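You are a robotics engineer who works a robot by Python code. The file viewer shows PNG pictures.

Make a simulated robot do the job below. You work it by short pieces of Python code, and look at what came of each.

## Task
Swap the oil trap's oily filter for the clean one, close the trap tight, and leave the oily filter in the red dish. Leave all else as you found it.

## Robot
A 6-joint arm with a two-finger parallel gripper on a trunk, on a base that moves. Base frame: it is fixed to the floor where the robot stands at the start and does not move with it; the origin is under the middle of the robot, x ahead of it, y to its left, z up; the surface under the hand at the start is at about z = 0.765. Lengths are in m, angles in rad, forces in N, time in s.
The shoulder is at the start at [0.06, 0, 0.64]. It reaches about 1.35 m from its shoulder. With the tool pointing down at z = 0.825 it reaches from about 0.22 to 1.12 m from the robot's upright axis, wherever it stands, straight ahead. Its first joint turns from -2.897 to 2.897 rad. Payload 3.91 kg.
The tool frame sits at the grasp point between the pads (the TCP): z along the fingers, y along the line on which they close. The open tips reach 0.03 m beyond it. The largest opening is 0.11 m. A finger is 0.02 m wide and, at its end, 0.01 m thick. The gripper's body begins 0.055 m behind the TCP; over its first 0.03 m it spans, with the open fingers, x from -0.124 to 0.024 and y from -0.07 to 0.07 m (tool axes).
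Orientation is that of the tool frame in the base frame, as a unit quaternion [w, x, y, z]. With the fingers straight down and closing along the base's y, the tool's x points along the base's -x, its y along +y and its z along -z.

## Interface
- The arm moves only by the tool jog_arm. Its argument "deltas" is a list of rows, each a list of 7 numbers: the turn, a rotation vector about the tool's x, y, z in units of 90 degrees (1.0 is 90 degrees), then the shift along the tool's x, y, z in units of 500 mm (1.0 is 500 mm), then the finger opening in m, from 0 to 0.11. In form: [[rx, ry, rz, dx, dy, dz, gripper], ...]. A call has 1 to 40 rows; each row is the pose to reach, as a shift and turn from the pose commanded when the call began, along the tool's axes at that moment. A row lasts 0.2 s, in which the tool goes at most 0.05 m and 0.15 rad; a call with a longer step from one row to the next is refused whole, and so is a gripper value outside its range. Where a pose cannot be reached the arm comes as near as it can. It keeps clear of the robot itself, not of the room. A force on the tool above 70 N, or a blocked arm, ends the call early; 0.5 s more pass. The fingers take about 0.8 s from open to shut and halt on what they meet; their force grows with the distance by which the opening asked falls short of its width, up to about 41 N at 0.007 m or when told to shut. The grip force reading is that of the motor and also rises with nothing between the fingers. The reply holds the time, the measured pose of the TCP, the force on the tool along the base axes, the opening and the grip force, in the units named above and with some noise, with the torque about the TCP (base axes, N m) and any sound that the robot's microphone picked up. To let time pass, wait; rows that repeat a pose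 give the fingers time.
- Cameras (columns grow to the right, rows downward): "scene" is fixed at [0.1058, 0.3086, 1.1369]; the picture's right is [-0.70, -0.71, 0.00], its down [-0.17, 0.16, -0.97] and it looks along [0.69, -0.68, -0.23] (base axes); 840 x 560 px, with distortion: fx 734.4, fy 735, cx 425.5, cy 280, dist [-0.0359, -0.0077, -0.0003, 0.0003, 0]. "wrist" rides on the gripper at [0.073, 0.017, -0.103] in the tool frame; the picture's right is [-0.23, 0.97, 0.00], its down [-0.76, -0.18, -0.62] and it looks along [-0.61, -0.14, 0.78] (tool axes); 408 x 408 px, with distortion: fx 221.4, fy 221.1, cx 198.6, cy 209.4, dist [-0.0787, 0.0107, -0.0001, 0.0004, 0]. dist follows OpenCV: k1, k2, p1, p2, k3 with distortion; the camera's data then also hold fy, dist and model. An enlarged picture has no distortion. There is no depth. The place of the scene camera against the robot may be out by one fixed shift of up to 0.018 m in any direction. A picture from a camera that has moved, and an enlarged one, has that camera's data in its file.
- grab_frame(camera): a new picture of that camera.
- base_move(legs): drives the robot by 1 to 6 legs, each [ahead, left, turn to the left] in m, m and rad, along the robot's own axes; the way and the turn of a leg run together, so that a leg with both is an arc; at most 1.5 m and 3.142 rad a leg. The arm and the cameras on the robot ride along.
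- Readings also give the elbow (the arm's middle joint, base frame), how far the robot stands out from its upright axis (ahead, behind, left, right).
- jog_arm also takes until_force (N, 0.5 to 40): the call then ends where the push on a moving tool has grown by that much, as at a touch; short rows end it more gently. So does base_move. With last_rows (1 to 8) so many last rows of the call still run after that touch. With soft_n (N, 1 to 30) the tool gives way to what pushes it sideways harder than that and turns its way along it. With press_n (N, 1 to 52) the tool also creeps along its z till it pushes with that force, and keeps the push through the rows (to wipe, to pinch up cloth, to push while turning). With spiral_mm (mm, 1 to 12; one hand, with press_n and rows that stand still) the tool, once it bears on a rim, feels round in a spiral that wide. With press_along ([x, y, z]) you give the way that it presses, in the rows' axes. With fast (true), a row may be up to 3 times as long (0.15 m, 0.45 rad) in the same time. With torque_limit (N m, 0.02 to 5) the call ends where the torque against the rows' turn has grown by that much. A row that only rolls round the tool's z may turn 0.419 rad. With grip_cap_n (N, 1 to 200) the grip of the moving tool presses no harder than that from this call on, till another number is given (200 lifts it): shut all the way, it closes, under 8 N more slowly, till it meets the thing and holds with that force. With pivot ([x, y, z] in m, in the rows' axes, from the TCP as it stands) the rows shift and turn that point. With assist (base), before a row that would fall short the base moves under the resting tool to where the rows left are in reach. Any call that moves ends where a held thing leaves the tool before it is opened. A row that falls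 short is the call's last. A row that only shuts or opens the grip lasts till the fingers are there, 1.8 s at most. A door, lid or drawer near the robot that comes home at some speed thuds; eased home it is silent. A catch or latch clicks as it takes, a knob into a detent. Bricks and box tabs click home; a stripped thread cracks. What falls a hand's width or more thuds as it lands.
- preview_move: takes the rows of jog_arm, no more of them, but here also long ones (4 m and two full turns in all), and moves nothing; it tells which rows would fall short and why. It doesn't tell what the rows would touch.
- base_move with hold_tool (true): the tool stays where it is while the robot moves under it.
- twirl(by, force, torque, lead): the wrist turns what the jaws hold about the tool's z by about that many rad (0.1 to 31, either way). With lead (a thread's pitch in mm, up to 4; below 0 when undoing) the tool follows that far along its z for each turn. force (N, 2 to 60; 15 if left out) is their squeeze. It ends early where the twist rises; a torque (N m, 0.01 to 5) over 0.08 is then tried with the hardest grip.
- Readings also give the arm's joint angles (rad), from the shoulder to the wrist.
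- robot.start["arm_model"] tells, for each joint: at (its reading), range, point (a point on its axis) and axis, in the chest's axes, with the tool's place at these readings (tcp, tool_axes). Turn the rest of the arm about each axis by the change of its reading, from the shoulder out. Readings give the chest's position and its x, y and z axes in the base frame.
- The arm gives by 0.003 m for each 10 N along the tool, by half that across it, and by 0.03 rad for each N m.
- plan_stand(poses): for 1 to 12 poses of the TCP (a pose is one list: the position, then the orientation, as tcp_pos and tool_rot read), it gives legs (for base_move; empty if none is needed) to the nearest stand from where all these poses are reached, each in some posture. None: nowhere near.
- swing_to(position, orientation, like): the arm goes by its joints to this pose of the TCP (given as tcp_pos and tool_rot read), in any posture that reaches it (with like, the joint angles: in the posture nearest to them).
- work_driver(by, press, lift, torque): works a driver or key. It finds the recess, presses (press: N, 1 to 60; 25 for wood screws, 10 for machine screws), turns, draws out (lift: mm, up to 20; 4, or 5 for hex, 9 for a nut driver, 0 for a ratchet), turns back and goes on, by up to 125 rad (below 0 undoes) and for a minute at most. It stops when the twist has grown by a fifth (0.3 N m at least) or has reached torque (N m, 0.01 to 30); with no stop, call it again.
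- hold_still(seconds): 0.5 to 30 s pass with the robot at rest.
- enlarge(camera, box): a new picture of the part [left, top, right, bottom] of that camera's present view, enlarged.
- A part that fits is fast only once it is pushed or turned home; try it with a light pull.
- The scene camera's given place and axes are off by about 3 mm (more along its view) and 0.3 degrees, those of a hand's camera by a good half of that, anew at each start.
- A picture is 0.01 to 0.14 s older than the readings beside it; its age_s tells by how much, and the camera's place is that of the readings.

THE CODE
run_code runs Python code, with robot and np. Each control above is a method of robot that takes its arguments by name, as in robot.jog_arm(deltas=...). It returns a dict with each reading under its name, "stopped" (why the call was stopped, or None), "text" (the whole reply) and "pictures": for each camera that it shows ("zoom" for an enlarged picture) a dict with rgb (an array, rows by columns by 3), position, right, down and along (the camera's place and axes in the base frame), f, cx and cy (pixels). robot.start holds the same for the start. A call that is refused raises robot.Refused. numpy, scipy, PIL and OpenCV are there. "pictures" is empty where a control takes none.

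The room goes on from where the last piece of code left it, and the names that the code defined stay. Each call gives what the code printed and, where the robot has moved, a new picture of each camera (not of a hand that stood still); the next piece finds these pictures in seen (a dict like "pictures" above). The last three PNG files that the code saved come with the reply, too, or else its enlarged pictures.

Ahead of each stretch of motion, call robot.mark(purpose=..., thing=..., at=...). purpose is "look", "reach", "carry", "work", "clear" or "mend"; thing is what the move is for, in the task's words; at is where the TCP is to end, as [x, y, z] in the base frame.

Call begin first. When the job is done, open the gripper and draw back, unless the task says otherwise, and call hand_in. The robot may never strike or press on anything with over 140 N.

Request:
begin()

```text
The code runs in /workdir/runs/start0.
time: 0.0
tcp_pos: [0.5484, -0.4076, 1.0669]
tool_rot: [-0.002, 0.0, 1.0, 0.001]
force: [0.1, 0.9, -0.1]
wrist_torque: [0.04, 0.0, 0.02]
gripper_width: 0.1099
gripper_force: 0.1
joint angles: [0.696, 0.066, 0.0, 1.504, 0.0, 1.569, -0.696]
elbow: [0.1259, -0.056, 1.2286]
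robot x, y, heading: [-0.0014, -0.0011, 0.002]
stands out: [0.674, 0.305, 0.305, 0.478]
chest position: [0.0617, -0.0009, 0.6398]
chest axes: [[1.0, 0.0, -0.0028], [0.0, 1.0, 0.0015], [0.0028, -0.0015, 1.0]]
at 0 s; pictures: scene, wrist
```

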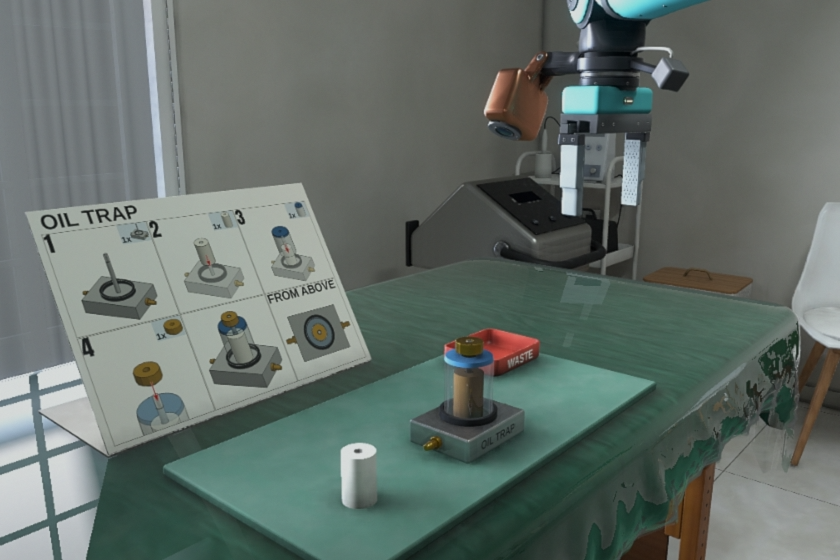

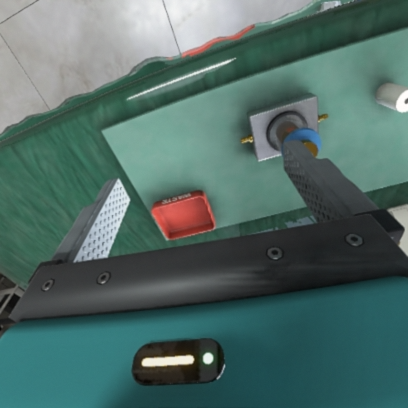

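```python
from PIL import Image
import json
print(robot.start.keys())
for k,v in robot.start.items():
    if k not in('pictures','text'): print(k,v)
for c,p in robot.start['pictures'].items():
    print(c,{k:v for k,v in p.items() if k!='rgb'})
a=robot.enlarge(camera='scene',box=[20,170,380,460])
Image.fromarray(a['pictures']['zoom']['rgb']).save('card.png')
b=robot.enlarge(camera='scene',box=[395,320,555,470])
Image.fromarray(b['pictures']['zoom']['rgb']).save('trap.png')
print({k:v for k,v in b['pictures']['zoom'].items() if k!='rgb'}, b['pictures']['zoom']['rgb'].shape)
c=robot.enlarge(camera='wrist',box=[230,70,350,190])
Image.fromarray(c['pictures']['zoom']['rgb']).save('wtrap.png')
```

```text
dict_keys(['stopped', 'text', 'time', 'tcp_pos', 'tool_rot', 'force', 'wrist_torque', 'gripper_width', 'gripper_force', 'joint angles', 'elbow', 'robot x, y, heading', 'stands out', 'chest position', 'chest axes', 'pictures', 'arm_model'])
stopped None
time 0.0
tcp_pos [0.5484, -0.4076, 1.0669]
tool_rot [-0.002, 0.0, 1.0, 0.001]
force [0.1, 0.9, -0.1]
wrist_torque [0.04, 0.0, 0.02]
gripper_width 0.1099
gripper_force 0.1
joint angles [0.696, 0.066, 0.0, 1.504, 0.0, 1.569, -0.696]
elbow [0.1259, -0.056, 1.2286]
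robot x, y, heading [-0.0014, -0.0011, 0.002]
stands out [0.674, 0.305, 0.305, 0.478]
chest position [0.0617, -0.0009, 0.6398]
chest axes [[1.0, 0.0, -0.0028], [0.0, 1.0, 0.0015], [0.0028, -0.0015, 1.0]]
arm_model {'at': [0.69674, 0.0658, 0.0, 1.50517, 0.0007, 1.56888, -0.69674], 'range': [[-2.86234, 2.86234], [-1.46608, 2.05949], [0.0, 0.0], [0.03491, 2.56563], [-2.86234, 2.86234], [-2.00713, 2.00713], [-3.00197, 3.00197]], 'point': [[-0.0014, 0.0008, -0.1493], [-0.0018, 0.001, 0.0007], [0.0067, -0.0062, 0.1782], [0.0619, -0.0527, 0.5894], [0.196, -0.165, 0.6362], [0.4814, -0.4038, 0.6373], [0.4817, -0.4039, 0.5673]], 'axis': [[0.0028, -0.0015, -1.0], [0.6417, 0.767, 0.0006], [0.0, 0.0, 0.0], [0.6417, 0.767, 0.0006], [0.767, -0.6417, 0.003], [0.6417, 0.767, 0.0013], [0.0046, -0.0021, -1.0]], 'slides': [False, False, False, False, False, False, False], 'tcp': [0.4824, -0.4042, 0.4323], 'tool_axes': [[-1.0, -0.0001, -0.0046], [0.0, 1.0, -0.0021], [0.0046, -0.0021, -1.0]]}
scene {'position': array([0.1058, 0.3086, 1.1369]), 'right': array([-0.6999, -0.7143,  0.    ]), 'down': array([-0.1656,  0.1623, -0.9727]), 'along': array([ 0.6948, -0.6808, -0.2319]), 'f': 734.4, 'cx': 425.5, 'cy': 280.0, 'fy': 735.0, 'dist': array([-0.0359, -0.0077, -0.0003,  0.0003,  0.    ]), 'model': 'radial', 'age_s': 0.037}
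wrist {'position': array([ 0.4768, -0.3903,  1.1699]), 'right': array([2.265e-01, 9.741e-01, 4.000e-04]), 'down': array([ 0.7634, -0.1777,  0.6211]), 'along': array([ 0.605 , -0.1403, -0.7838]), 'f': 221.4, 'cx': 198.6, 'cy': 209.4, 'fy': 221.1, 'dist': array([-0.0787,  0.0107, -0.0001,  0.0004,  0.    ]), 'model': 'radial', 'age_s': 0.036}
{'position': array([0.1058, 0.3086, 1.1369]), 'right': array([-0.6999, -0.7143,  0.    ]), 'down': array([-0.1656,  0.1623, -0.9727]), 'along': array([ 0.6948, -0.6808, -0.2319]), 'f': 2753.1, 'cx': 233.5, 'cy': -150.1, 'age_s': 0.037} (564, 840, 3)
at 0 s; pictures: card.png, trap.png, wtrap.png
```

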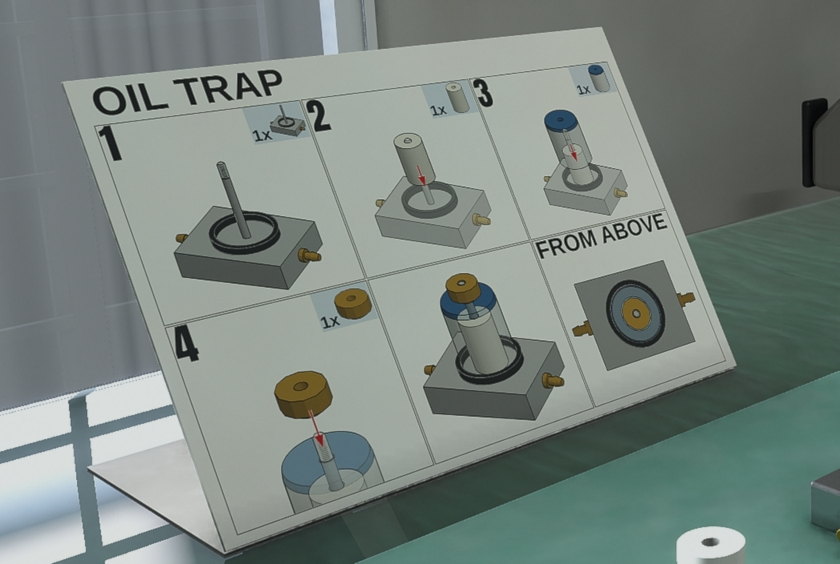

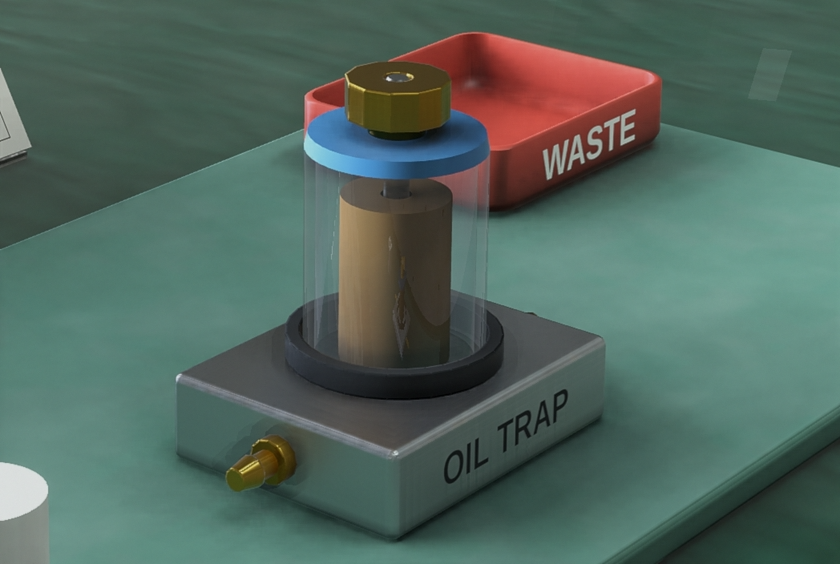

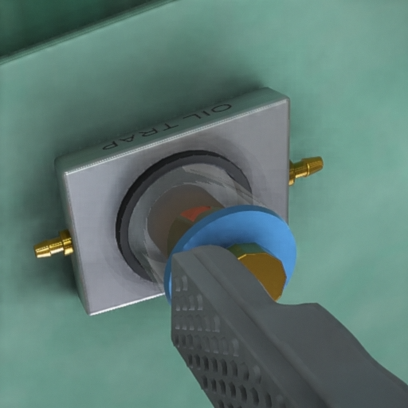

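```python
def zoom(cam,box,name):
    r=robot.enlarge(camera=cam,box=box)
    p=r['pictures']['zoom']
    Image.fromarray(p['rgb']).save(name)
    return p
z1=zoom('scene',[410,325,530,425],'z1.png')
z2=zoom('scene',[300,425,420,520],'z2.png')
z3=zoom('wrist',[340,60,408,128],'z3.png')
for z in (z1,z2,z3): print({k:v for k,v in z.items() if k!='rgb'}, z['rgb'].shape)
```

```text
{'position': array([0.1058, 0.3086, 1.1369]), 'right': array([-0.6999, -0.7143,  0.    ]), 'down': array([-0.1656,  0.1623, -0.9727]), 'along': array([ 0.6948, -0.6808, -0.2319]), 'f': 4134.2, 'cx': 168.8, 'cy': -253.1, 'age_s': 0.037} (564, 840, 3)
{'position': array([0.1058, 0.3086, 1.1369]), 'right': array([-0.6999, -0.7143,  0.    ]), 'down': array([-0.1656,  0.1623, -0.9727]), 'along': array([ 0.6948, -0.6808, -0.2319]), 'f': 4314.0, 'cx': 806.8, 'cy': -852.4, 'age_s': 0.037} (564, 840, 3)
{'position': array([ 0.4768, -0.3903,  1.1699]), 'right': array([2.265e-01, 9.741e-01, 4.000e-04]), 'down': array([ 0.7634, -0.1777,  0.6211]), 'along': array([ 0.605 , -0.1403, -0.7838]), 'f': 1061.6, 'cx': -707.7, 'cy': 806.6, 'age_s': 0.036} (408, 408, 3)
at 0 s; pictures: z1.png, z2.png, z3.png
```

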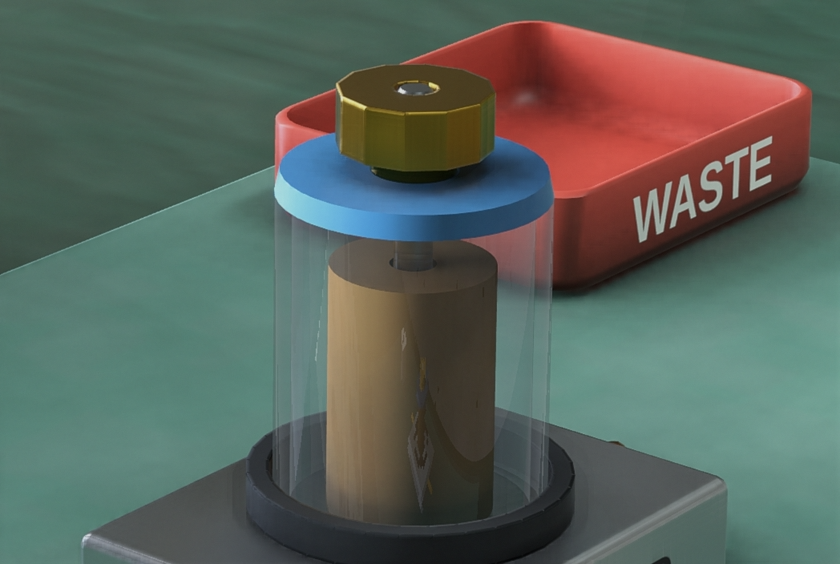

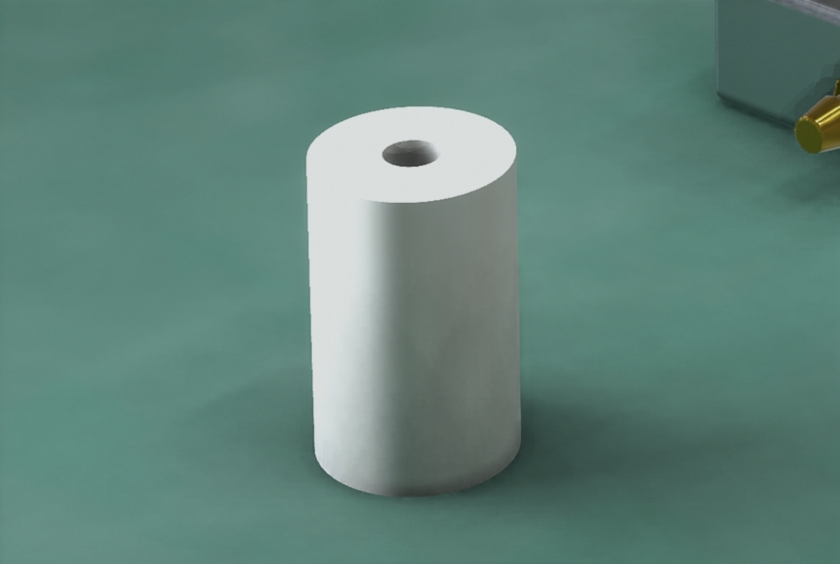

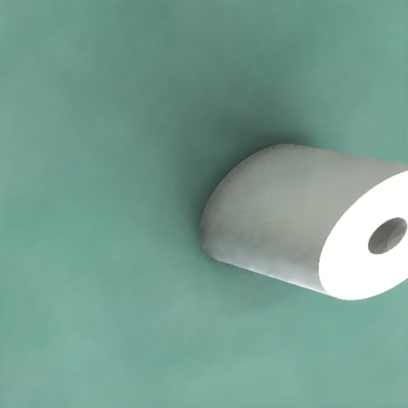

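```python
z4=zoom('scene',[60,220,240,340],'z4.png')
z5=zoom('scene',[110,300,300,440],'z5.png')
z6=zoom('wrist',[130,160,240,270],'z6.png')
```

```text
at 0 s; pictures: z4.png, z5.png, z6.png
```

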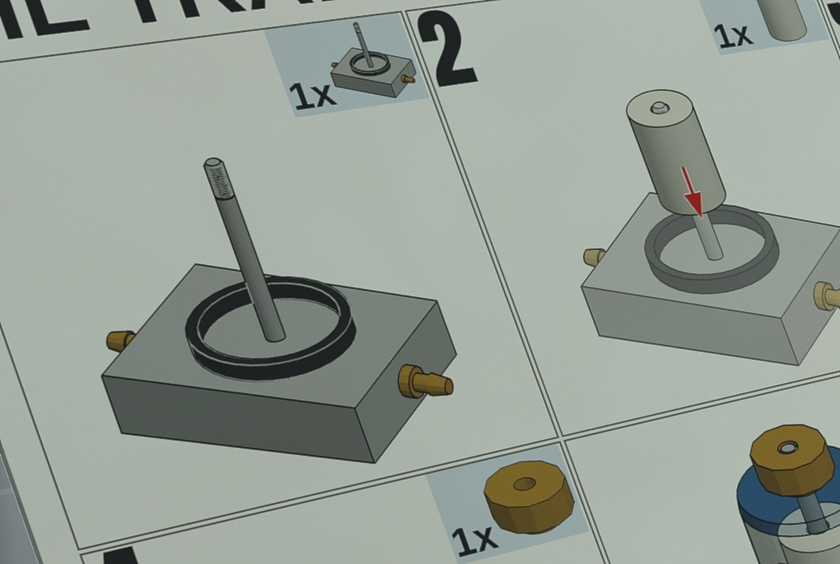

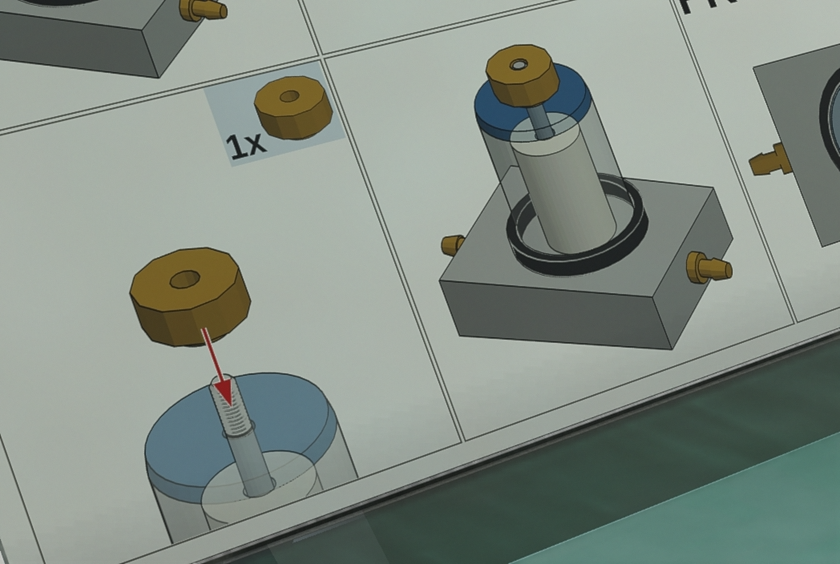

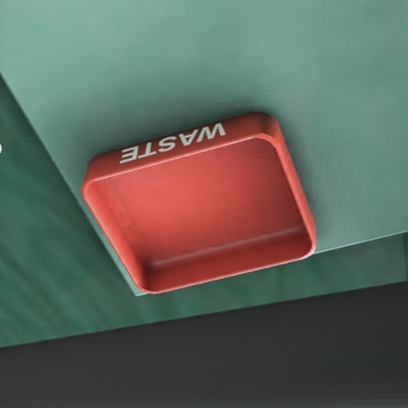

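```python
import cv2
from scipy.spatial.transform import Rotation as Rot
def ray(p,u,v):
    if 'dist' in p:
        K=np.array([[p['f'],0,p['cx']],[0,p['fy'],p['cy']],[0,0,1]])
        x,y=cv2.undistortPoints(np.array([[[u,v]]],float),K,np.array(p['dist']))[0,0]
    else:
        x=(u-p['cx'])/p['f']; y=(v-p['cy'])/p['f']
    d=x*np.array(p['right'])+y*np.array(p['down'])+np.array(p['along'])
    return np.array(p['position'],float),d/np.linalg.norm(d)
def proj(p,X):
    d=np.array(X,float)-p['position']
    x,y,z=d@p['right'],d@p['down'],d@p['along']
    x/=z;y/=z
    if 'dist' in p:
        k1,k2,p1,p2,k3=p['dist'];r2=x*x+y*y;s=1+k1*r2+k2*r2*r2
        x,y=x*s+2*p1*x*y+p2*(r2+2*x*x),y*s+p1*(r2+2*y*y)+2*p2*x*y
        return np.array([p['cx']+p['f']*x,p['cy']+p['fy']*y])
    return np.array([p['cx']+p['f']*x,p['cy']+p['f']*y])
def onz(p,u,v,z):
    o,d=ray(p,u,v); return o+d*(z-o[2])/d[2]
def tri(*obs):
    A=np.zeros((3,3));b=np.zeros(3);rs=[]
    for p,u,v in obs:
        o,d=ray(p,u,v);M=np.eye(3)-np.outer(d,d);A+=M;b+=M@o;rs.append((o,M))
    X=np.linalg.solve(A,b)
    return X,[np.round(M@(o-X),4) for o,M in rs]
np.set_printoptions(precision=4,suppress=True)
zt=b['pictures']['zoom']; zw=c['pictures']['zoom']
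S0=robot.start['pictures']['scene'];W0=robot.start['pictures']['wrist']
print('filter top',tri((z2,411,153),(z3,388,236)))
print('near',tri((zt,394,452),(zw,289,97)))
print('right',tri((zt,604,338),(zw,64,172)))
print('barb',tri((zt,234,479),(zw,323,163)))
print('mat corner',tri((S0,655,383),(W0,101.5,130)))
for z in (0.765,0.77):
  print('filter bottom near',onz(z2,418,496,z))
  print('base near bottom',onz(zt,396,538,z),onz(zw,266,88,z))
  print('mat',onz(S0,655,383,z),onz(W0,101.5,130,z))
```

```text
filter top (array([ 0.6085, -0.0917,  0.8198]), [array([-0.0019, -0.0011, -0.0017]), array([0.0019, 0.0011, 0.0017])])
near (array([ 0.5845, -0.2222,  0.7935]), [array([-0.0009, -0.0005, -0.0005]), array([0.0009, 0.0005, 0.0005])])
right (array([ 0.5956, -0.3314,  0.7911]), [array([-0.0008, -0.0004, -0.0003]), array([0.0008, 0.0004, 0.0003])])
barb (array([ 0.6239, -0.1964,  0.7811]), [array([-0.0019, -0.001 , -0.0012]), array([0.0019, 0.001 , 0.0012])])
mat corner (array([ 0.5684, -0.5982,  0.7582]), [array([ 0.0015,  0.0008, -0.0001]), array([-0.0015, -0.0008,  0.0001])])
filter bottom near [ 0.5958 -0.084   0.765 ]
base near bottom [ 0.585  -0.2257  0.765 ] [ 0.5866 -0.2209  0.765 ]
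mat [ 0.5614 -0.5808  0.765 ] [ 0.5654 -0.5955  0.765 ]
filter bottom near [ 0.5892 -0.0787  0.77  ]
base near bottom [ 0.5786 -0.2185  0.77  ] [ 0.5852 -0.2229  0.77  ]
mat [ 0.5553 -0.5689  0.77  ] [ 0.5643 -0.593   0.77  ]
at 0 s; pictures: none, as the robot has not moved
```

```python
zb=0.7925
A=onz(zw,289,97,zb);B=onz(zw,64,172,zb);C=onz(zw,89,313,zb)
print(A,B,C,(A+C)/2,np.linalg.norm(A-B),np.linalg.norm(B-C))
A2=onz(zt,394,452,zb);B2=onz(zt,604,338,zb);D2=onz(zt,178,377,zb)
print(A2,B2,D2,(B2+D2)/2,np.linalg.norm(A2-B2),np.linalg.norm(A2-D2))
cen=(B2+D2)/2
def onaxis(p,u,v,xy):
    o,d=ray(p,u,v); t=((np.array(xy[:2])-o[:2])@d[:2])/(d[:2]@d[:2]); return o+t*d,t
for n,(u,v) in dict(nuttop=(416,89),nutL=(336,90),nutR=(496,92),nutbot=(416,143),lidtop=(415,170),lidL=(274,193),lidR=(554,195),filt=(413,264),fL=(328,265),fR=(497,265),ringL=(247,470),ringR=(576,474)).items():
    print(n,onaxis(z1,u,v,cen))
print('card',onz(S0,371,360,0.76),onz(S0,108,455,0.76))
for u,v in [(83,186),(272,136),(316,253),(142,293)]:
    print('dish',onz(z6,u,v,0.785))
print(tri((z6,83,186),(z1,810,90)),tri((z6,272,136),(z1,577,196)))
print(tri((z6,316,253),(z1,277,115)),tri((z6,142,293),(z1,527,21)))
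```

```text
[ 0.5858 -0.221   0.7925] [ 0.5961 -0.3311  0.7925] [ 0.6794 -0.3234  0.7925] [ 0.6326 -0.2722  0.7925] 0.11056374073011258 0.08374953352250322
[ 0.5843 -0.2235  0.7925] [ 0.5924 -0.3286  0.7925] [ 0.6636 -0.2147  0.7925] [ 0.628  -0.2717  0.7925] 0.10543959300562104 0.07975715185560915
nuttop (array([ 0.6281, -0.2716,  0.8817]), np.float64(0.8212876929915147))
nutL (array([ 0.6396, -0.2608,  0.8812]), np.float64(0.821265272154952))
nutR (array([ 0.6162, -0.2819,  0.8815]), np.float64(0.8211997156545515))
nutbot (array([ 0.628 , -0.2717,  0.8704]), np.float64(0.8248446677723636))
lidtop (array([ 0.6281, -0.2716,  0.8648]), np.float64(0.8266847778334502))
lidL (array([ 0.6482, -0.2521,  0.8597]), np.float64(0.8278960659552681))
lidR (array([ 0.6069, -0.2893,  0.8605]), np.float64(0.82764756780451))
filt (array([ 0.6282, -0.2715,  0.845 ]), np.float64(0.8334048476876104))
fL (array([ 0.6405, -0.2599,  0.8446]), np.float64(0.8333916601712414))
fR (array([ 0.6155, -0.2824,  0.8453]), np.float64(0.8331328349586954))
ringL (array([ 0.6517, -0.2484,  0.8006]), np.float64(0.8493282844536483))
ringR (array([ 0.6024, -0.2928,  0.8015]), np.float64(0.8489627405644227))
card [ 0.9188 -0.372   0.76  ] [0.883  0.0417 0.76  ]
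dish [ 0.7526 -0.5615  0.785 ]
dish [ 0.7424 -0.4416  0.785 ]
dish [ 0.8398 -0.4335  0.785 ]
dish [ 0.8496 -0.5555  0.785 ]
(array([ 0.748 , -0.5607,  0.7881]), [array([0.0018, 0.001 , 0.0009]), array([-0.0018, -0.001 , -0.0009])]) (array([ 0.7324, -0.4421,  0.7927]), [array([0.0033, 0.0018, 0.002 ]), array([-0.0033, -0.0018, -0.002 ])])
(array([ 0.827 , -0.4338,  0.7934]), [array([0.0027, 0.0015, 0.0023]), array([-0.0027, -0.0015, -0.0023])]) (array([ 0.8433, -0.5545,  0.7883]), [array([0.0018, 0.001 , 0.0013]), array([-0.0018, -0.001 , -0.0013])])
at 0 s; pictures: none, as the robot has not moved
```

```python
def q2R(q): return Rot.from_quat([q[1],q[2],q[3],q[0]])
RD=Rot.from_matrix(np.array([[-1,0,0],[0,1,0],[0,0,-1.]]))
def yawR(a): return Rot.from_euler('z',a)*RD
last=robot.start
grip_cmd=0.11
def show(r):
    print('t',r['time'],'pos',r['tcp_pos'],'rot',r['tool_rot'],'F',r['force'],'T',r['wrist_torque'],'w',r['gripper_width'],'gf',r['gripper_force'],'stopped',r['stopped'])
def plan(wps,R1=None,g=None,v=0.04,blend=0.03,hold=0,nmin=2,gspan=(0,1)):
    p0=np.array(last['tcp_pos'],float);R0=q2R(last['tool_rot'])
    if R1 is None: R1=RD
    if g is None: g=grip_cmd
    P=[p0]+[np.array(w,float) for w in wps]
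    pts=[P[0]]
    for i in range(1,len(P)-1):
        a_=P[i]-P[i-1];b_=P[i+1]-P[i];la=np.linalg.norm(a_);lb=np.linalg.norm(b_)
        ra=min(blend,la/2);rb=min(blend,lb/2)
        s=P[i]-a_/la*ra;e=P[i]+b_/lb*rb
        for t in np.linspace(0,1,12): pts.append((1-t)**2*s+2*t*(1-t)*P[i]+t*t*e)
    pts.append(P[-1]);pts=np.array(pts)
    L=np.r_[0,np.cumsum(np.linalg.norm(np.diff(pts,axis=0),axis=1))]
    rv=(R0.inv()*R1).as_rotvec()
    n=max(nmin,int(np.ceil(1.5*L[-1]/v)),int(np.ceil(1.5*np.linalg.norm(rv)/0.14)))
    rows=[]
    for k in range(1,n+1):
        t=k/n;s=3*t*t-2*t**3
        p=np.array([np.interp(s*L[-1],L,pts[:,j]) for j in range(3)])
        d=R0.inv().apply(p-p0)/0.5
        gs=np.clip((t-gspan[0])/(gspan[1]-gspan[0]),0,1)
        rows.append([*(rv*s/(np.pi/2)),*d,float(grip_cmd+(g-grip_cmd)*gs)])
    rows+= [rows[-1]]*hold
    return [[float(x) for x in r] for r in rows],g
def go(wps,R1=None,g=None,v=0.04,blend=0.03,hold=0,nmin=2,gspan=(0,1),**kw):
    global last,grip_cmd
    rows,g=plan(wps,R1,g,v,blend,hold,nmin,gspan)
    last=robot.jog_arm(deltas=rows,**kw);grip_cmd=g
    show(last);return last
def grip(g,n=1,**kw):
    global last,grip_cmd
    last=robot.jog_arm(deltas=[[0,0,0,0,0,0,g]]*n,**kw);grip_cmd=g
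    show(last);return last
robot.mark(purpose='reach',thing="oil trap's nut",at=[0.631,-0.272,0.90])
r=go([[0.631,-0.272,1.0],[0.631,-0.272,0.955]],g=0.066)
W1=r['pictures']['wrist']
print(r['text'])
```

```text
t 3.0 pos [0.6306, -0.273, 0.9583] rot [0.002, 0.0, 1.0, 0.001] F [0.0, -0.8, 0.8] T [0.01, 0.02, 0.01] w 0.0654 gf 0.0 stopped None
Traceback (most recent call last):
  File "code6", line 44, in <module>
    W1=r['pictures']['wrist']
       ~~~~~~~~~~~~~^^^^^^^^^
KeyError: 'wrist'
at 3 s; pictures: scene, wrist
```

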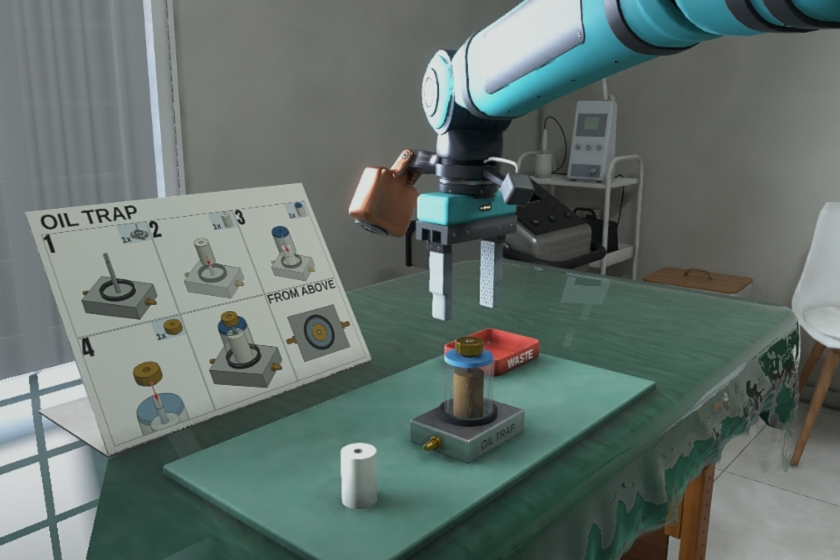

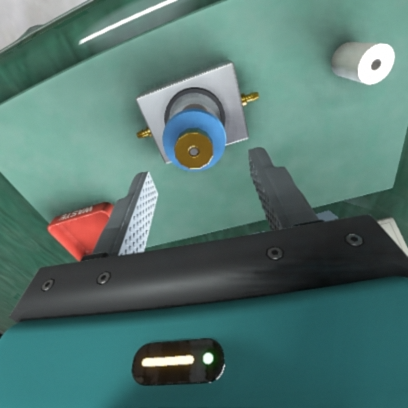

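```python
print(r.keys(), r['text'])
W1=seen['wrist']; print({k:v for k,v in W1.items() if k!='rgb'})
y1=zoom('wrist',[160,105,230,175],'y1.png')
y2=zoom('wrist',[325,25,400,100],'y2.png')
y3=zoom('scene',[400,270,540,380],'y3.png')
for z in (y1,y2,y3): print({k:v for k,v in z.items() if k!='rgb'}, z['rgb'].shape)
```

```text
dict_keys(['stopped', 'text', 'time', 'tcp_pos', 'tool_rot', 'force', 'wrist_torque', 'gripper_width', 'gripper_force', 'joint angles', 'elbow', "joints allow a turn about the tool's z of", 'robot x, y, heading', 'stands out', 'chest position', 'chest axes', 'pictures']) time: 3.0
tcp_pos: [0.6306, -0.273, 0.9583]
tool_rot: [0.002, 0.0, 1.0, 0.001]
force: [0.0, -0.8, 0.8]
wrist_torque: [0.01, 0.02, 0.01]
gripper_width: 0.0654
gripper_force: 0.0
joint angles: [0.449, 0.061, 0.0, 1.71, 0.005, 1.365, -0.45]
elbow: [0.132, -0.0383, 1.2286]
joints allow a turn about the tool's z of: [3.316, -2.443]
robot x, y, heading: [-0.0014, -0.0011, 0.002]
stands out: [0.756, 0.305, 0.305, 0.335]
chest position: [0.0619, -0.0006, 0.6398]
chest axes: [[1.0, 0.0, -0.0031], [0.0, 1.0, 0.001], [0.0031, -0.001, 1.0]]
{'position': array([ 0.5577, -0.2559,  1.0596]), 'right': array([0.2271, 0.9739, 0.0016]), 'down': array([ 0.7586, -0.178 ,  0.6267]), 'along': array([ 0.6107, -0.1411, -0.7792]), 'f': 221.4, 'cx': 198.6, 'cy': 209.4, 'fy': 221.1, 'dist': array([-0.0787,  0.0107, -0.0001,  0.0004,  0.    ]), 'model': 'radial', 'age_s': 0.036}
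{'position': array([ 0.5577, -0.2559,  1.0596]), 'right': array([0.2271, 0.9739, 0.0016]), 'down': array([ 0.7586, -0.178 ,  0.6267]), 'along': array([ 0.6107, -0.1411, -0.7792]), 'f': 1252.2, 'cx': 225.0, 'cy': 603.1, 'age_s': 0.036} (408, 408, 3)
{'position': array([ 0.5577, -0.2559,  1.0596]), 'right': array([0.2271, 0.9739, 0.0016]), 'down': array([ 0.7586, -0.178 ,  0.6267]), 'along': array([ 0.6107, -0.1411, -0.7792]), 'f': 960.2, 'cx': -573.8, 'cy': 902.8, 'age_s': 0.036} (408, 408, 3)
{'position': array([0.1058, 0.3086, 1.1369]), 'right': array([-0.6999, -0.7143,  0.    ]), 'down': array([-0.1656,  0.1623, -0.9727]), 'along': array([ 0.6948, -0.6808, -0.2319]), 'f': 3764.0, 'cx': 191.5, 'cy': 51.3, 'age_s': 0.037} (564, 840, 3)
at 3 s; pictures: y1.png, y2.png, y3.png
```

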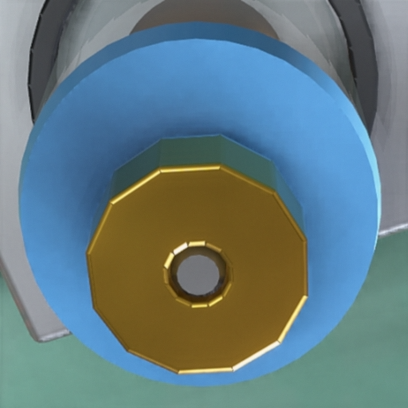

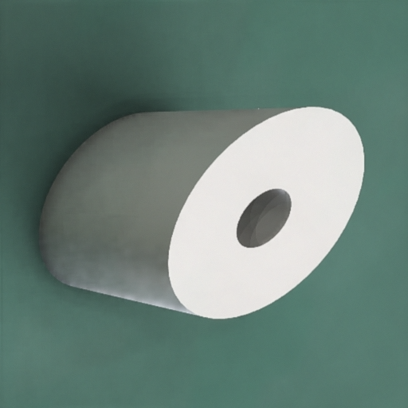

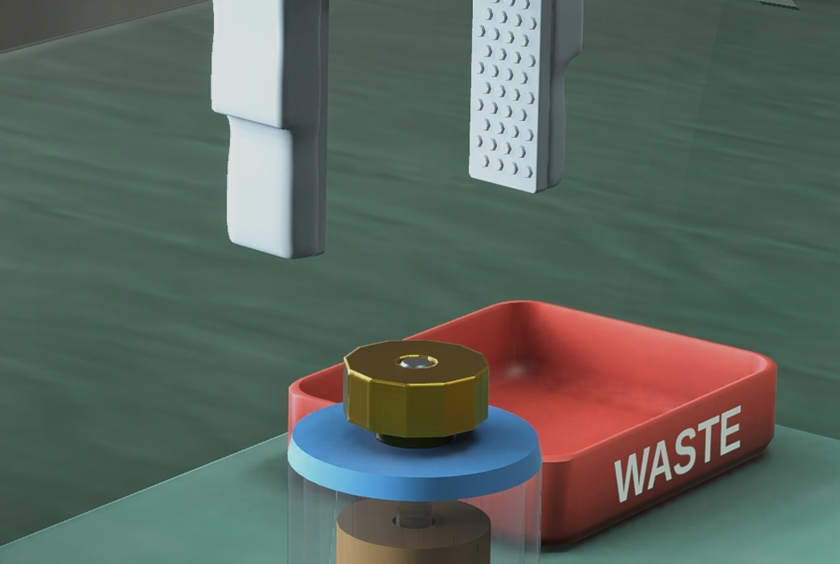

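```python
for i in range(4):
    g=robot.grab_frame(camera='wrist')
    print({k:g[k] for k in g if k in('time','tcp_pos','tool_rot','force','gripper_width')}, g['pictures']['wrist']['position'],g['pictures']['wrist']['along'])
print(g.keys())
print('nut',tri((y1,197,274),(z1,416,89)))
print('filter ww',tri((y2,264,218),(z3,388,236)))
print('filter ws',tri((y2,264,218),(z2,411,153)))
for z in (0.878,0.882,0.886): print(onz(y1,197,274,z))
V=[(161,167),(221,165),(276,190),(306,240),(307,296),(280,345),(232,371),(176,372),(126,351),(94,308),(87,255),(111,199)]
P=np.array([onz(y1,u,v,0.882) for u,v in V]);cc=P.mean(0);print(cc,np.linalg.norm(P-cc,axis=1),np.degrees(np.arctan2(*(P-cc)[:,1::-1].T)))
# finger tips in the scene
p=np.array(last['tcp_pos']);w=0.0654
for sx in(-1,1):
  for sy in (-1,1):
    print(sx,sy,proj(y3,[p[0]+sx*0.01,p[1]+sy*w/2,0.957-0.03]),proj(W1,[p[0]+sx*0.01,p[1]+sy*w/2,0.957-0.03]))
```

```text
{} [ 0.5577 -0.2559  1.0596] [ 0.6107 -0.1411 -0.7792]
{} [ 0.5577 -0.2559  1.0596] [ 0.6107 -0.1411 -0.7792]
{} [ 0.5577 -0.2559  1.0596] [ 0.6107 -0.1411 -0.7792]
{} [ 0.5577 -0.2559  1.0596] [ 0.6107 -0.1411 -0.7792]
dict_keys(['stopped', 'text', 'taken', 'pictures'])
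nut (array([ 0.6351, -0.2785,  0.8786]), [array([0.0005, 0.0003, 0.0002]), array([-0.0005, -0.0003, -0.0002])])
filter ww (array([ 0.6074, -0.0989,  0.8303]), [array([ 0.0005, -0.0004, -0.0002]), array([-0.0005,  0.0004,  0.0002])])
filter ws (array([ 0.609 , -0.0928,  0.8183]), [array([0.0013, 0.0009, 0.0009]), array([-0.0013, -0.0009, -0.0009])])
[ 0.6359 -0.2782  0.878 ]
[ 0.6341 -0.2777  0.882 ]
[ 0.6324 -0.2773  0.886 ]
[ 0.6343 -0.2776  0.882 ] [0.017  0.0169 0.0172 0.0169 0.0169 0.0172 0.017  0.0168 0.0171 0.0169
 0.0168 0.017 ] [-175.814   154.9778  125.4389   95.5391   65.0525   34.1778    4.5332
  -25.9533  -55.2677  -84.4771 -113.7952 -146.1238]
-1 -1 [549.7712 139.0258] [147.717  170.2497]
-1 1 [344.8044 195.2511] [244.6293 149.4712]
1 -1 [480.9947 122.7039] [157.6321 193.8628]
1 1 [275.7584 177.0299] [247.6625 176.085 ]
at 3 s; pictures: none, as the robot has not moved
```

```python
y4=zoom('wrist',[130,50,265,185],'y4.png')
y5=zoom('wrist',[125,135,285,235],'y5.png')
im=Image.fromarray(S0['rgb']).crop((550,170,660,230)).resize((880,480),Image.BICUBIC);im.save('s0.png')
for z in (y4,y5): print({k:v for k,v in z.items() if k!='rgb'}, z['rgb'].shape)
```

```text
{'position': array([ 0.5577, -0.2559,  1.0596]), 'right': array([0.2271, 0.9739, 0.0016]), 'down': array([ 0.7586, -0.178 ,  0.6267]), 'along': array([ 0.6107, -0.1411, -0.7792]), 'f': 630.2, 'cx': 207.4, 'cy': 477.6, 'age_s': 0.036} (408, 408, 3)
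{'position': array([ 0.5577, -0.2559,  1.0596]), 'right': array([0.2271, 0.9739, 0.0016]), 'down': array([ 0.7586, -0.178 ,  0.6267]), 'along': array([ 0.6107, -0.1411, -0.7792]), 'f': 553.6, 'cx': 187.3, 'cy': 266.5, 'age_s': 0.036} (408, 408, 3)
at 3 s; pictures: y4.png, y5.png, s0.png
```

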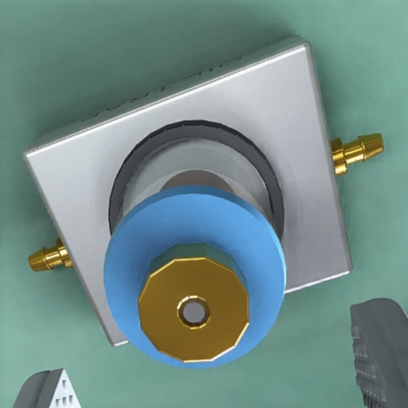

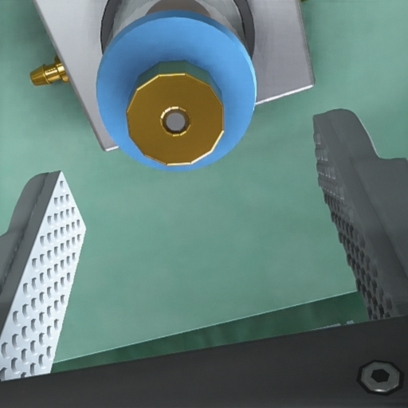

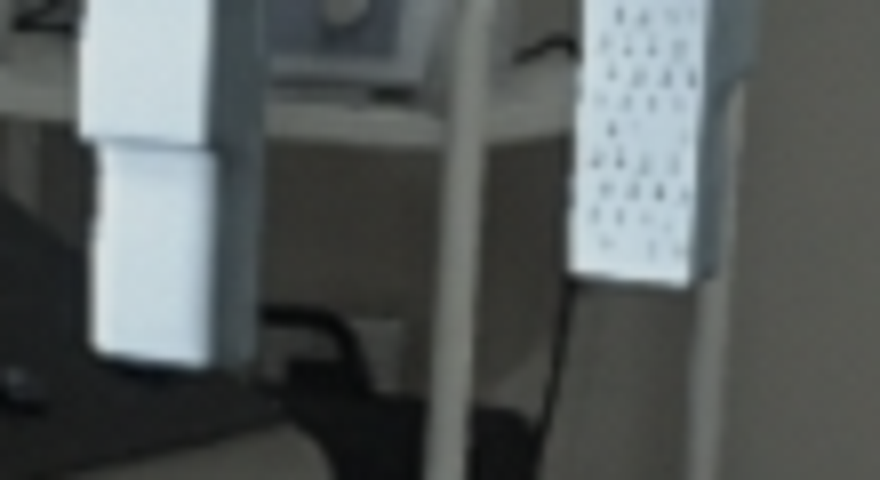

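```python
from scipy.optimize import least_squares
def camR(p): return np.array([p['right'],p['down'],p['along']]).T
def adj(p,dt,dr,wrist):
    q=dict(p);Rm=camR(p)
    U,_,Vt=np.linalg.svd(Rm);Rm=U@Vt
    q['position']=p['position']+(Rm@dt if wrist else dt)
    Rm=Rm@Rot.from_rotvec(dr).as_matrix()
    q['right'],q['down'],q['along']=Rm.T
    return q
# tool pose from the wrist camera's given pose
Rt0=q2R(robot.start['tool_rot']).as_matrix();Rt1=q2R(r['tool_rot']).as_matrix()
Rtc=Rot.from_matrix([Rt0.T@camR(W0),Rt1.T@camR(W1)]).mean().as_matrix()
print(Rtc.T, Rt0.T@(W0['position']-robot.start['tcp_pos']),Rt1.T@(W1['position']-r['tcp_pos']))
ttc=np.array([0.0726,0.0172,-0.1027])
def toolpose(p):
    U,_,Vt=np.linalg.svd(camR(p));Rm=U@Vt@Rtc.T
    return p['position']-Rm@ttc,Rm
T0=toolpose(W0);T1=toolpose(W1);print(T0,T1)
pts={'ftop':[(z2,411,153,0),(z3,388,236,1),(y2,264,218,1)],
'near':[(zt,394,452,0),(zw,289,97,1),(y4,308,44,1)],
'right':[(zt,604,338,0),(zw,64,172,1),(y4,25,153,1)],
'left':[(zt,178,377,0),(y4,351,271,1)],
'far':[(zw,89,313,1),(y4,113,345,1)],
'barb':[(zt,234,479,0),(zw,323,163,1),(y4,382,143,1)],
'barb2':[(zw,35,252,1),(y4,30,263,1)],
'nut':[(z1,416,89,0),(y1,197,274,1)],
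'matc':[(S0,655,383,0),(W0,101.5,130,1)]}
s0=lambda u,v:(550+(u+.5)/8-.5,170+(v+.5)/8-.5)
# finger corners: (pic,u,v,wrist,toolpose,width,sx(tool),sy)
fin=[(y3,536,193,0,T1,0.0654,1,-1),(y3,470,177,0,T1,0.0654,-1,-1),(y3,325,253,0,T1,0.0654,1,1),
(S0,*s0(690,288),0,T0,0.11,1,-1),(S0,*s0(568,273),0,T0,0.11,-1,-1),(S0,*s0(255,365),0,T0,0.11,1,1),
(y5,62,171,1,T1,0.0654,1,-1),(y5,86,229,1,T1,0.0654,-1,-1),(y5,313,116,1,T1,0.0654,1,1)]
names=list(pts)
x0=np.r_[np.zeros(12),0.01,0.03,0,np.concatenate([tri(*[o[:3] for o in pts[n]])[0] for n in names])]
def res(x):
    R_=[]
    def A(p,w): return adj(p,x[6:9],x[9:12],1) if w else adj(p,x[0:3],x[3:6],0)
    for i,n in enumerate(names):
        for p,u,v,w in pts[n]:
            sg=2.0 if 'dist' not in p else 0.7
            R_+=list((proj(A(p,w),x[15+3*i:18+3*i])-[u,v])/sg)
    for p,u,v,w,T,wd,sx,sy in fin:
        X=T[0]+T[1]@[sx*x[12],sy*(wd/2+x[14]),x[13]]
        sg=2.0 if 'dist' not in p else 0.6
        R_+=list((proj(A(p,w),X)-[u,v])/sg)
    R_+=list(x[0:3]/0.011)+list(x[3:6]/0.004)+list(x[6:9]/0.0015)+list(x[9:12]/0.0025)+[(x[12]-0.01)/0.001,(x[13]-0.03)/0.001,x[14]/0.001]
    return np.array(R_)
sol=least_squares(res,x0,x_scale=0.001);x=sol.x
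sd=np.sqrt(np.diag(np.linalg.inv(sol.jac.T@sol.jac)))
print(x[:15],sd[:15]);print(np.round(sol.fun,1))
for i,n in enumerate(names): print(n,x[15+3*i:18+3*i],sd[15+3*i:18+3*i])
cal=x[:12].copy()
```

```text
[[-0.2268  0.9739  0.0009]
 [-0.761  -0.1766 -0.6243]
 [-0.6078 -0.1423  0.7812]] [ 0.072   0.0175 -0.1027] [ 0.0725  0.0173 -0.1016]
(array([ 0.549 , -0.4072,  1.0669]), array([[-1.    , -0.0003, -0.0037],
       [-0.0003,  1.    ,  0.0022],
       [ 0.0037,  0.0022, -1.    ]])) (array([ 0.6307, -0.2729,  0.9571]), array([[-1.    ,  0.0003,  0.0037],
       [ 0.0003,  1.    ,  0.0018],
       [-0.0037,  0.0018, -1.    ]]))
[-0.0032 -0.0005  0.0124  0.0009  0.0002 -0.0021 -0.0006 -0.0004  0.0001
 -0.0017 -0.0043  0.0017  0.0098  0.03    0.0009] [0.0027 0.0018 0.0028 0.0032 0.0031 0.0017 0.0004 0.0006 0.0011 0.002
 0.0016 0.0018 0.0002 0.0009 0.0003]
[ 0.3  0.1 -0.8  0.1  0.8  0.2  0.2  0.1 -0.1  0.9  0.2 -0.5 -0.4  0.1
  0.2  0.1 -0.5 -0.2 -0.  -0.  -0.  -0.   0.   0.4 -0.  -0.3 -0.3 -0.3
 -1.1  0.1  0.6 -0.5  0.  -0.3 -0.   0.2  0.3  0.1  0.1  0.1  0.4  0.
  0.3  0.3 -0.1  0.3 -0.5 -0.3  0.1  0.  -0.3 -0.1  0.5  0.4 -0.2 -0.7
 -0.4 -0.3  0.  -0.2 -0.3 -0.  -0.3 -0.   1.1  0.2  0.1 -0.5 -0.4 -0.2
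  0.  -0.7 -1.7  0.7 -0.2 -0.   0.9]
ftop [ 0.6091 -0.0987  0.8271] [0.0007 0.0007 0.0011]
near [ 0.5839 -0.2281  0.8033] [0.0007 0.0006 0.0012]
right [ 0.593  -0.3346  0.803 ] [0.0007 0.0007 0.0013]
left [ 0.6659 -0.2211  0.802 ] [0.0009 0.0008 0.0013]
far [ 0.6744 -0.3277  0.8033] [0.0018 0.0009 0.0034]
barb [ 0.6232 -0.2028  0.79  ] [0.0008 0.0007 0.0012]
barb2 [ 0.6348 -0.3527  0.7931] [0.0013 0.001  0.0032]
nut [ 0.6293 -0.2776  0.8925] [0.0005 0.0004 0.0011]
matc [ 0.5631 -0.5925  0.7745] [0.0014 0.0021 0.0021]
at 3 s; pictures: none, as the robot has not moved
```

```python
def CS(p): return adj(p,cal[0:3],cal[3:6],0)
def CW(p): return adj(p,cal[6:9],cal[9:12],1)
AX=np.array([0.6293,-0.2777])
Z1=CS(z1)
def cyl(p,u,v,xy,r_):
    o,d=ray(p,u,v);e=o[:2]-xy[:2];a_=d[:2]@d[:2];b_=e@d[:2];c_=e@e-r_*r_
    t=(-b_-np.sqrt(b_*b_-a_*c_))/a_;return o+t*d
for n,(u,v) in dict(nuttop=(416,89),nutL=(336,90),nutR=(496,92),lidL=(274,193),lidR=(554,195),filt=(413,264),fL=(328,265),fR=(497,265),ringL=(247,470),ringR=(576,474),rodL=(395,255),rodR=(433,255),colL=(371,170),colR=(459,170)).items():
    X,_=onaxis(Z1,u,v,AX);print(n,X,np.linalg.norm(X[:2]-AX))
print('nut top front',cyl(Z1,406,114,AX,0.016),'nut bottom front',cyl(Z1,406,171,AX,0.016))
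print('collar bottom',cyl(Z1,415,183,AX,0.0088))
print('lid top front',cyl(Z1,415,212,AX,0.0265),'lid bottom front',cyl(Z1,415,240,AX,0.0278))
print('ring top front',cyl(CS(zt),396,376,AX,0.0335),cyl(CS(zt),396,398,AX,0.0335))
print('base bottom',onaxis(CS(zt),396,538,[0.5839,-0.2281]))
FX=np.array([0.6091,-0.0987]);Z2=CS(z2)
for n,(u,v) in dict(L=(306,158),R=(516,150),hl=(382,154),hr=(439,152),top=(411,153)).items():
    X,_=onaxis(Z2,u,v,FX);print(n,X,np.linalg.norm(X[:2]-FX))
print('filter bottom',cyl(Z2,418,496,FX,0.0168),cyl(Z2,412,202,FX,0.0168))
P=np.array([onz(CW(y1),u,v,0.8925) for u,v in V]);cc=P.mean(0);print(cc,np.linalg.norm(P-cc,axis=1),np.degrees(np.arctan2(*(P-cc)[:,1::-1].T)))
for o in [((z6,83,186),(z1,810,90)),((z6,272,136),(z1,577,196)),((z6,316,253),(z1,277,115)),((z6,142,293),(z1,527,21))]:
    print(tri((CW(o[0][0]),*o[0][1:]),(CS(o[1][0]),*o[1][1:])))
for uv in [(655,383),(164,467),(520,346)]: print('mat',onz(CS(S0),*uv,0.773))
print('card',onz(CS(S0),371,360,0.768),onz(CS(S0),108,455,0.768))
```

```text
nuttop [ 0.6294 -0.2776  0.8926] 0.00015201753899678964
nutL [ 0.641  -0.2667  0.8921] 0.016084877089223987
nutR [ 0.6174 -0.288   0.8924] 0.015755255772947823
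lidL [ 0.6496 -0.258   0.8703] 0.028278647060452817
lidR [ 0.608  -0.2955  0.8713] 0.027751615128658615
filt [ 0.6294 -0.2776  0.8556] 0.00016910138647425657
fL [ 0.6419 -0.2659  0.8551] 0.017274476098416536
fR [ 0.6167 -0.2886  0.8559] 0.016695747871559197
ringL [ 0.6531 -0.2544  0.8107] 0.033314093065061674
ringR [ 0.6034 -0.2991  0.8118] 0.03360153854665661
rodL [ 0.6321 -0.2751  0.8574] 0.0038170111514002
rodR [ 0.6264 -0.2802  0.8576] 0.0038180876928803334
colL [ 0.6358 -0.2717  0.8754] 0.00888450137082804
colR [ 0.6228 -0.2835  0.8758] 0.008707655662762432
nut top front [ 0.6202 -0.2645  0.8926] nut bottom front [ 0.62   -0.2647  0.8808]
collar bottom [ 0.6234 -0.2711  0.8759]
lid top front [ 0.6115 -0.258   0.8762] lid bottom front [ 0.6106 -0.2571  0.8709]
ring top front [ 0.6064 -0.2533  0.8114] [ 0.6063 -0.2533  0.8044]
base bottom (array([ 0.5833, -0.2287,  0.7768]), np.float64(0.8111111096215672))
L [ 0.6194 -0.0851  0.8272] 0.017092662457650263
R [ 0.5981 -0.1117  0.8271] 0.01700030753636077
hl [ 0.6121 -0.0949  0.8272] 0.004788861902060784
hr [ 0.6063 -0.1022  0.8271] 0.004466520499756142
top [ 0.6092 -0.0986  0.8271] 8.303461226695105e-05
filter bottom [ 0.5961 -0.0881  0.7749] [ 0.5961 -0.0881  0.8269]
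[ 0.6294 -0.2775  0.8925] [0.016  0.0159 0.0162 0.0159 0.0159 0.0162 0.016  0.0158 0.0161 0.0159
 0.0158 0.016 ] [-176.0577  154.754   125.2543   95.3773   64.8767   33.9666    4.3043
  -26.1658  -55.4486  -84.6439 -113.9817 -146.3507]
(array([ 0.7385, -0.5561,  0.8037]), [array([0.0004, 0.0002, 0.0002]), array([-0.0004, -0.0002, -0.0002])])
(array([ 0.7256, -0.442 ,  0.806 ]), [array([0.0016, 0.0009, 0.001 ]), array([-0.0016, -0.0009, -0.001 ])])
(array([ 0.8197, -0.4343,  0.8055]), [array([0.0004, 0.0002, 0.0004]), array([-0.0004, -0.0002, -0.0004])])
(array([ 0.833 , -0.551 ,  0.8026]), [array([-0.0003, -0.0002, -0.0002]), array([0.0003, 0.0002, 0.0002])])
mat [ 0.5653 -0.596   0.773 ]
mat [0.8086 0.0082 0.773 ]
mat [ 0.7998 -0.5889  0.773 ]
card [ 0.9264 -0.3823  0.768 ] [0.8883 0.0376 0.768 ]
at 3 s; pictures: none, as the robot has not moved
```

```python
def R2q(R): q=R.as_quat();return [q[3],q[0],q[1],q[2]]
def sync():
    global last
    p=robot.grab_frame(camera='wrist')['pictures']['wrist']
    t,Rm=toolpose(p)
    last=dict(last);last['tcp_pos']=list(t);last['tool_rot']=R2q(Rot.from_matrix(Rm))
    e=(Rot.from_matrix(Rm)*RD.inv()).as_euler('ZYX')
    print('sync',t,'z axis',Rm[:,2],'yaw',round(np.degrees(e[0]),2))
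    return t,Rm,p
sync()
robot.mark(purpose='reach',thing="oil trap's nut",at=[0.6293,-0.2777,0.9095])
r=go([[0.6295,-0.2772,0.935],[0.6295,-0.2772,0.9088]],R1=yawR(np.radians(-10.3)),g=0.046,v=0.015)
t,Rm,p=sync()
y6=zoom('scene',[415,290,525,380],'y6.png')
y7=zoom('wrist',[140,130,270,260],'y7.png')
```

```text
sync [ 0.6307 -0.2729  0.9571] z axis [ 0.0037  0.0018 -1.    ] yaw -0.02
t 4.8 pos [0.6297, -0.2753, 0.908] rot [-0.001, 0.088, 0.996, -0.002] F [-0.1, -0.5, -0.3] T [-0.02, 0.03, -0.05] w 0.0454 gf 0.1 stopped None
sync [ 0.631  -0.2756  0.9087] z axis [-0.0024 -0.0034 -1.    ] yaw -10.25
at 5 s; pictures: scene, wrist, y6.png, y7.png
```

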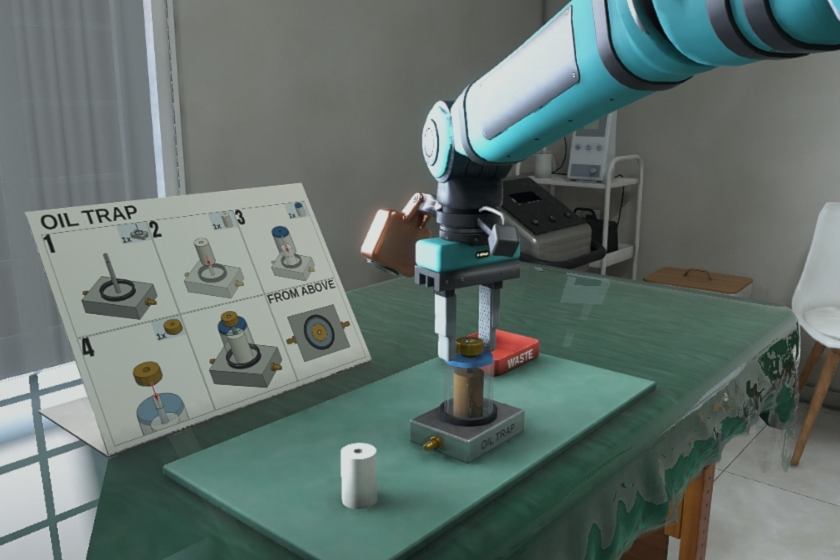

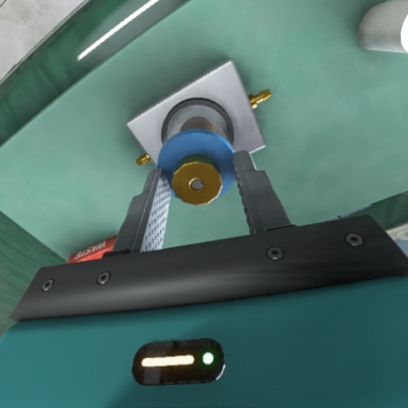

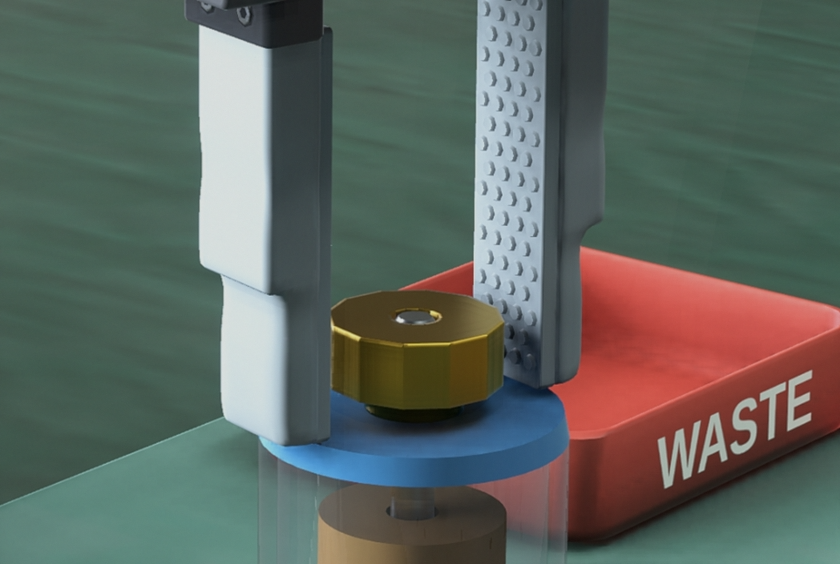

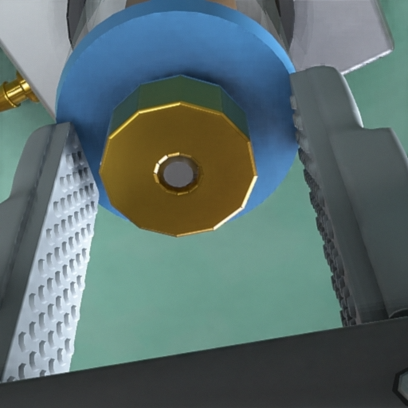

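```python
T2=(t,Rm)
V2=[(182,101),(222,111),(250,139),(257,177),(245,208),(215,230),(177,236),(139,227),(110,204),(100,172),(109,135),(140,110)]
P=np.array([onz(CW(y7),u,v,0.8925) for u,v in V2]);cc=P.mean(0);print(cc,np.linalg.norm(P-cc,axis=1),np.degrees(np.arctan2(*(P-cc)[:,1::-1].T)))
print(proj(CW(y7),cc))
for sx in(-1,1):
  for sy in (-1,1):
    X=t+Rm@[sx*0.0098,sy*(0.0454/2+0.0009),0.03]
    print(sx,sy,proj(CS(y6),X),proj(CW(y7),X))
print('nut in tool',Rm.T@(cc-t))
```

```text
[ 0.6305 -0.2776  0.8925] [0.0161 0.0164 0.0162 0.0161 0.0164 0.0164 0.0162 0.0163 0.0165 0.0161
 0.0163 0.016 ] [ 154.0139  125.7796   96.1014   63.5154   34.9073    4.786   -25.243
  -55.9294  -85.7627 -114.4429 -146.306  -176.1938]
[178.8086 173.3192]
-1 -1 [470.7393 353.4015] [ 99.472  194.7732]
-1 1 [262.4692 401.2429] [301.1176 154.706 ]
1 -1 [537.8512 381.9625] [ 71.764  121.4891]
1 1 [327.6487 431.6526] [289.1245  74.4208]
nut in tool [ 0.0001 -0.002   0.0162]
at 5 s; pictures: none, as the robot has not moved
```

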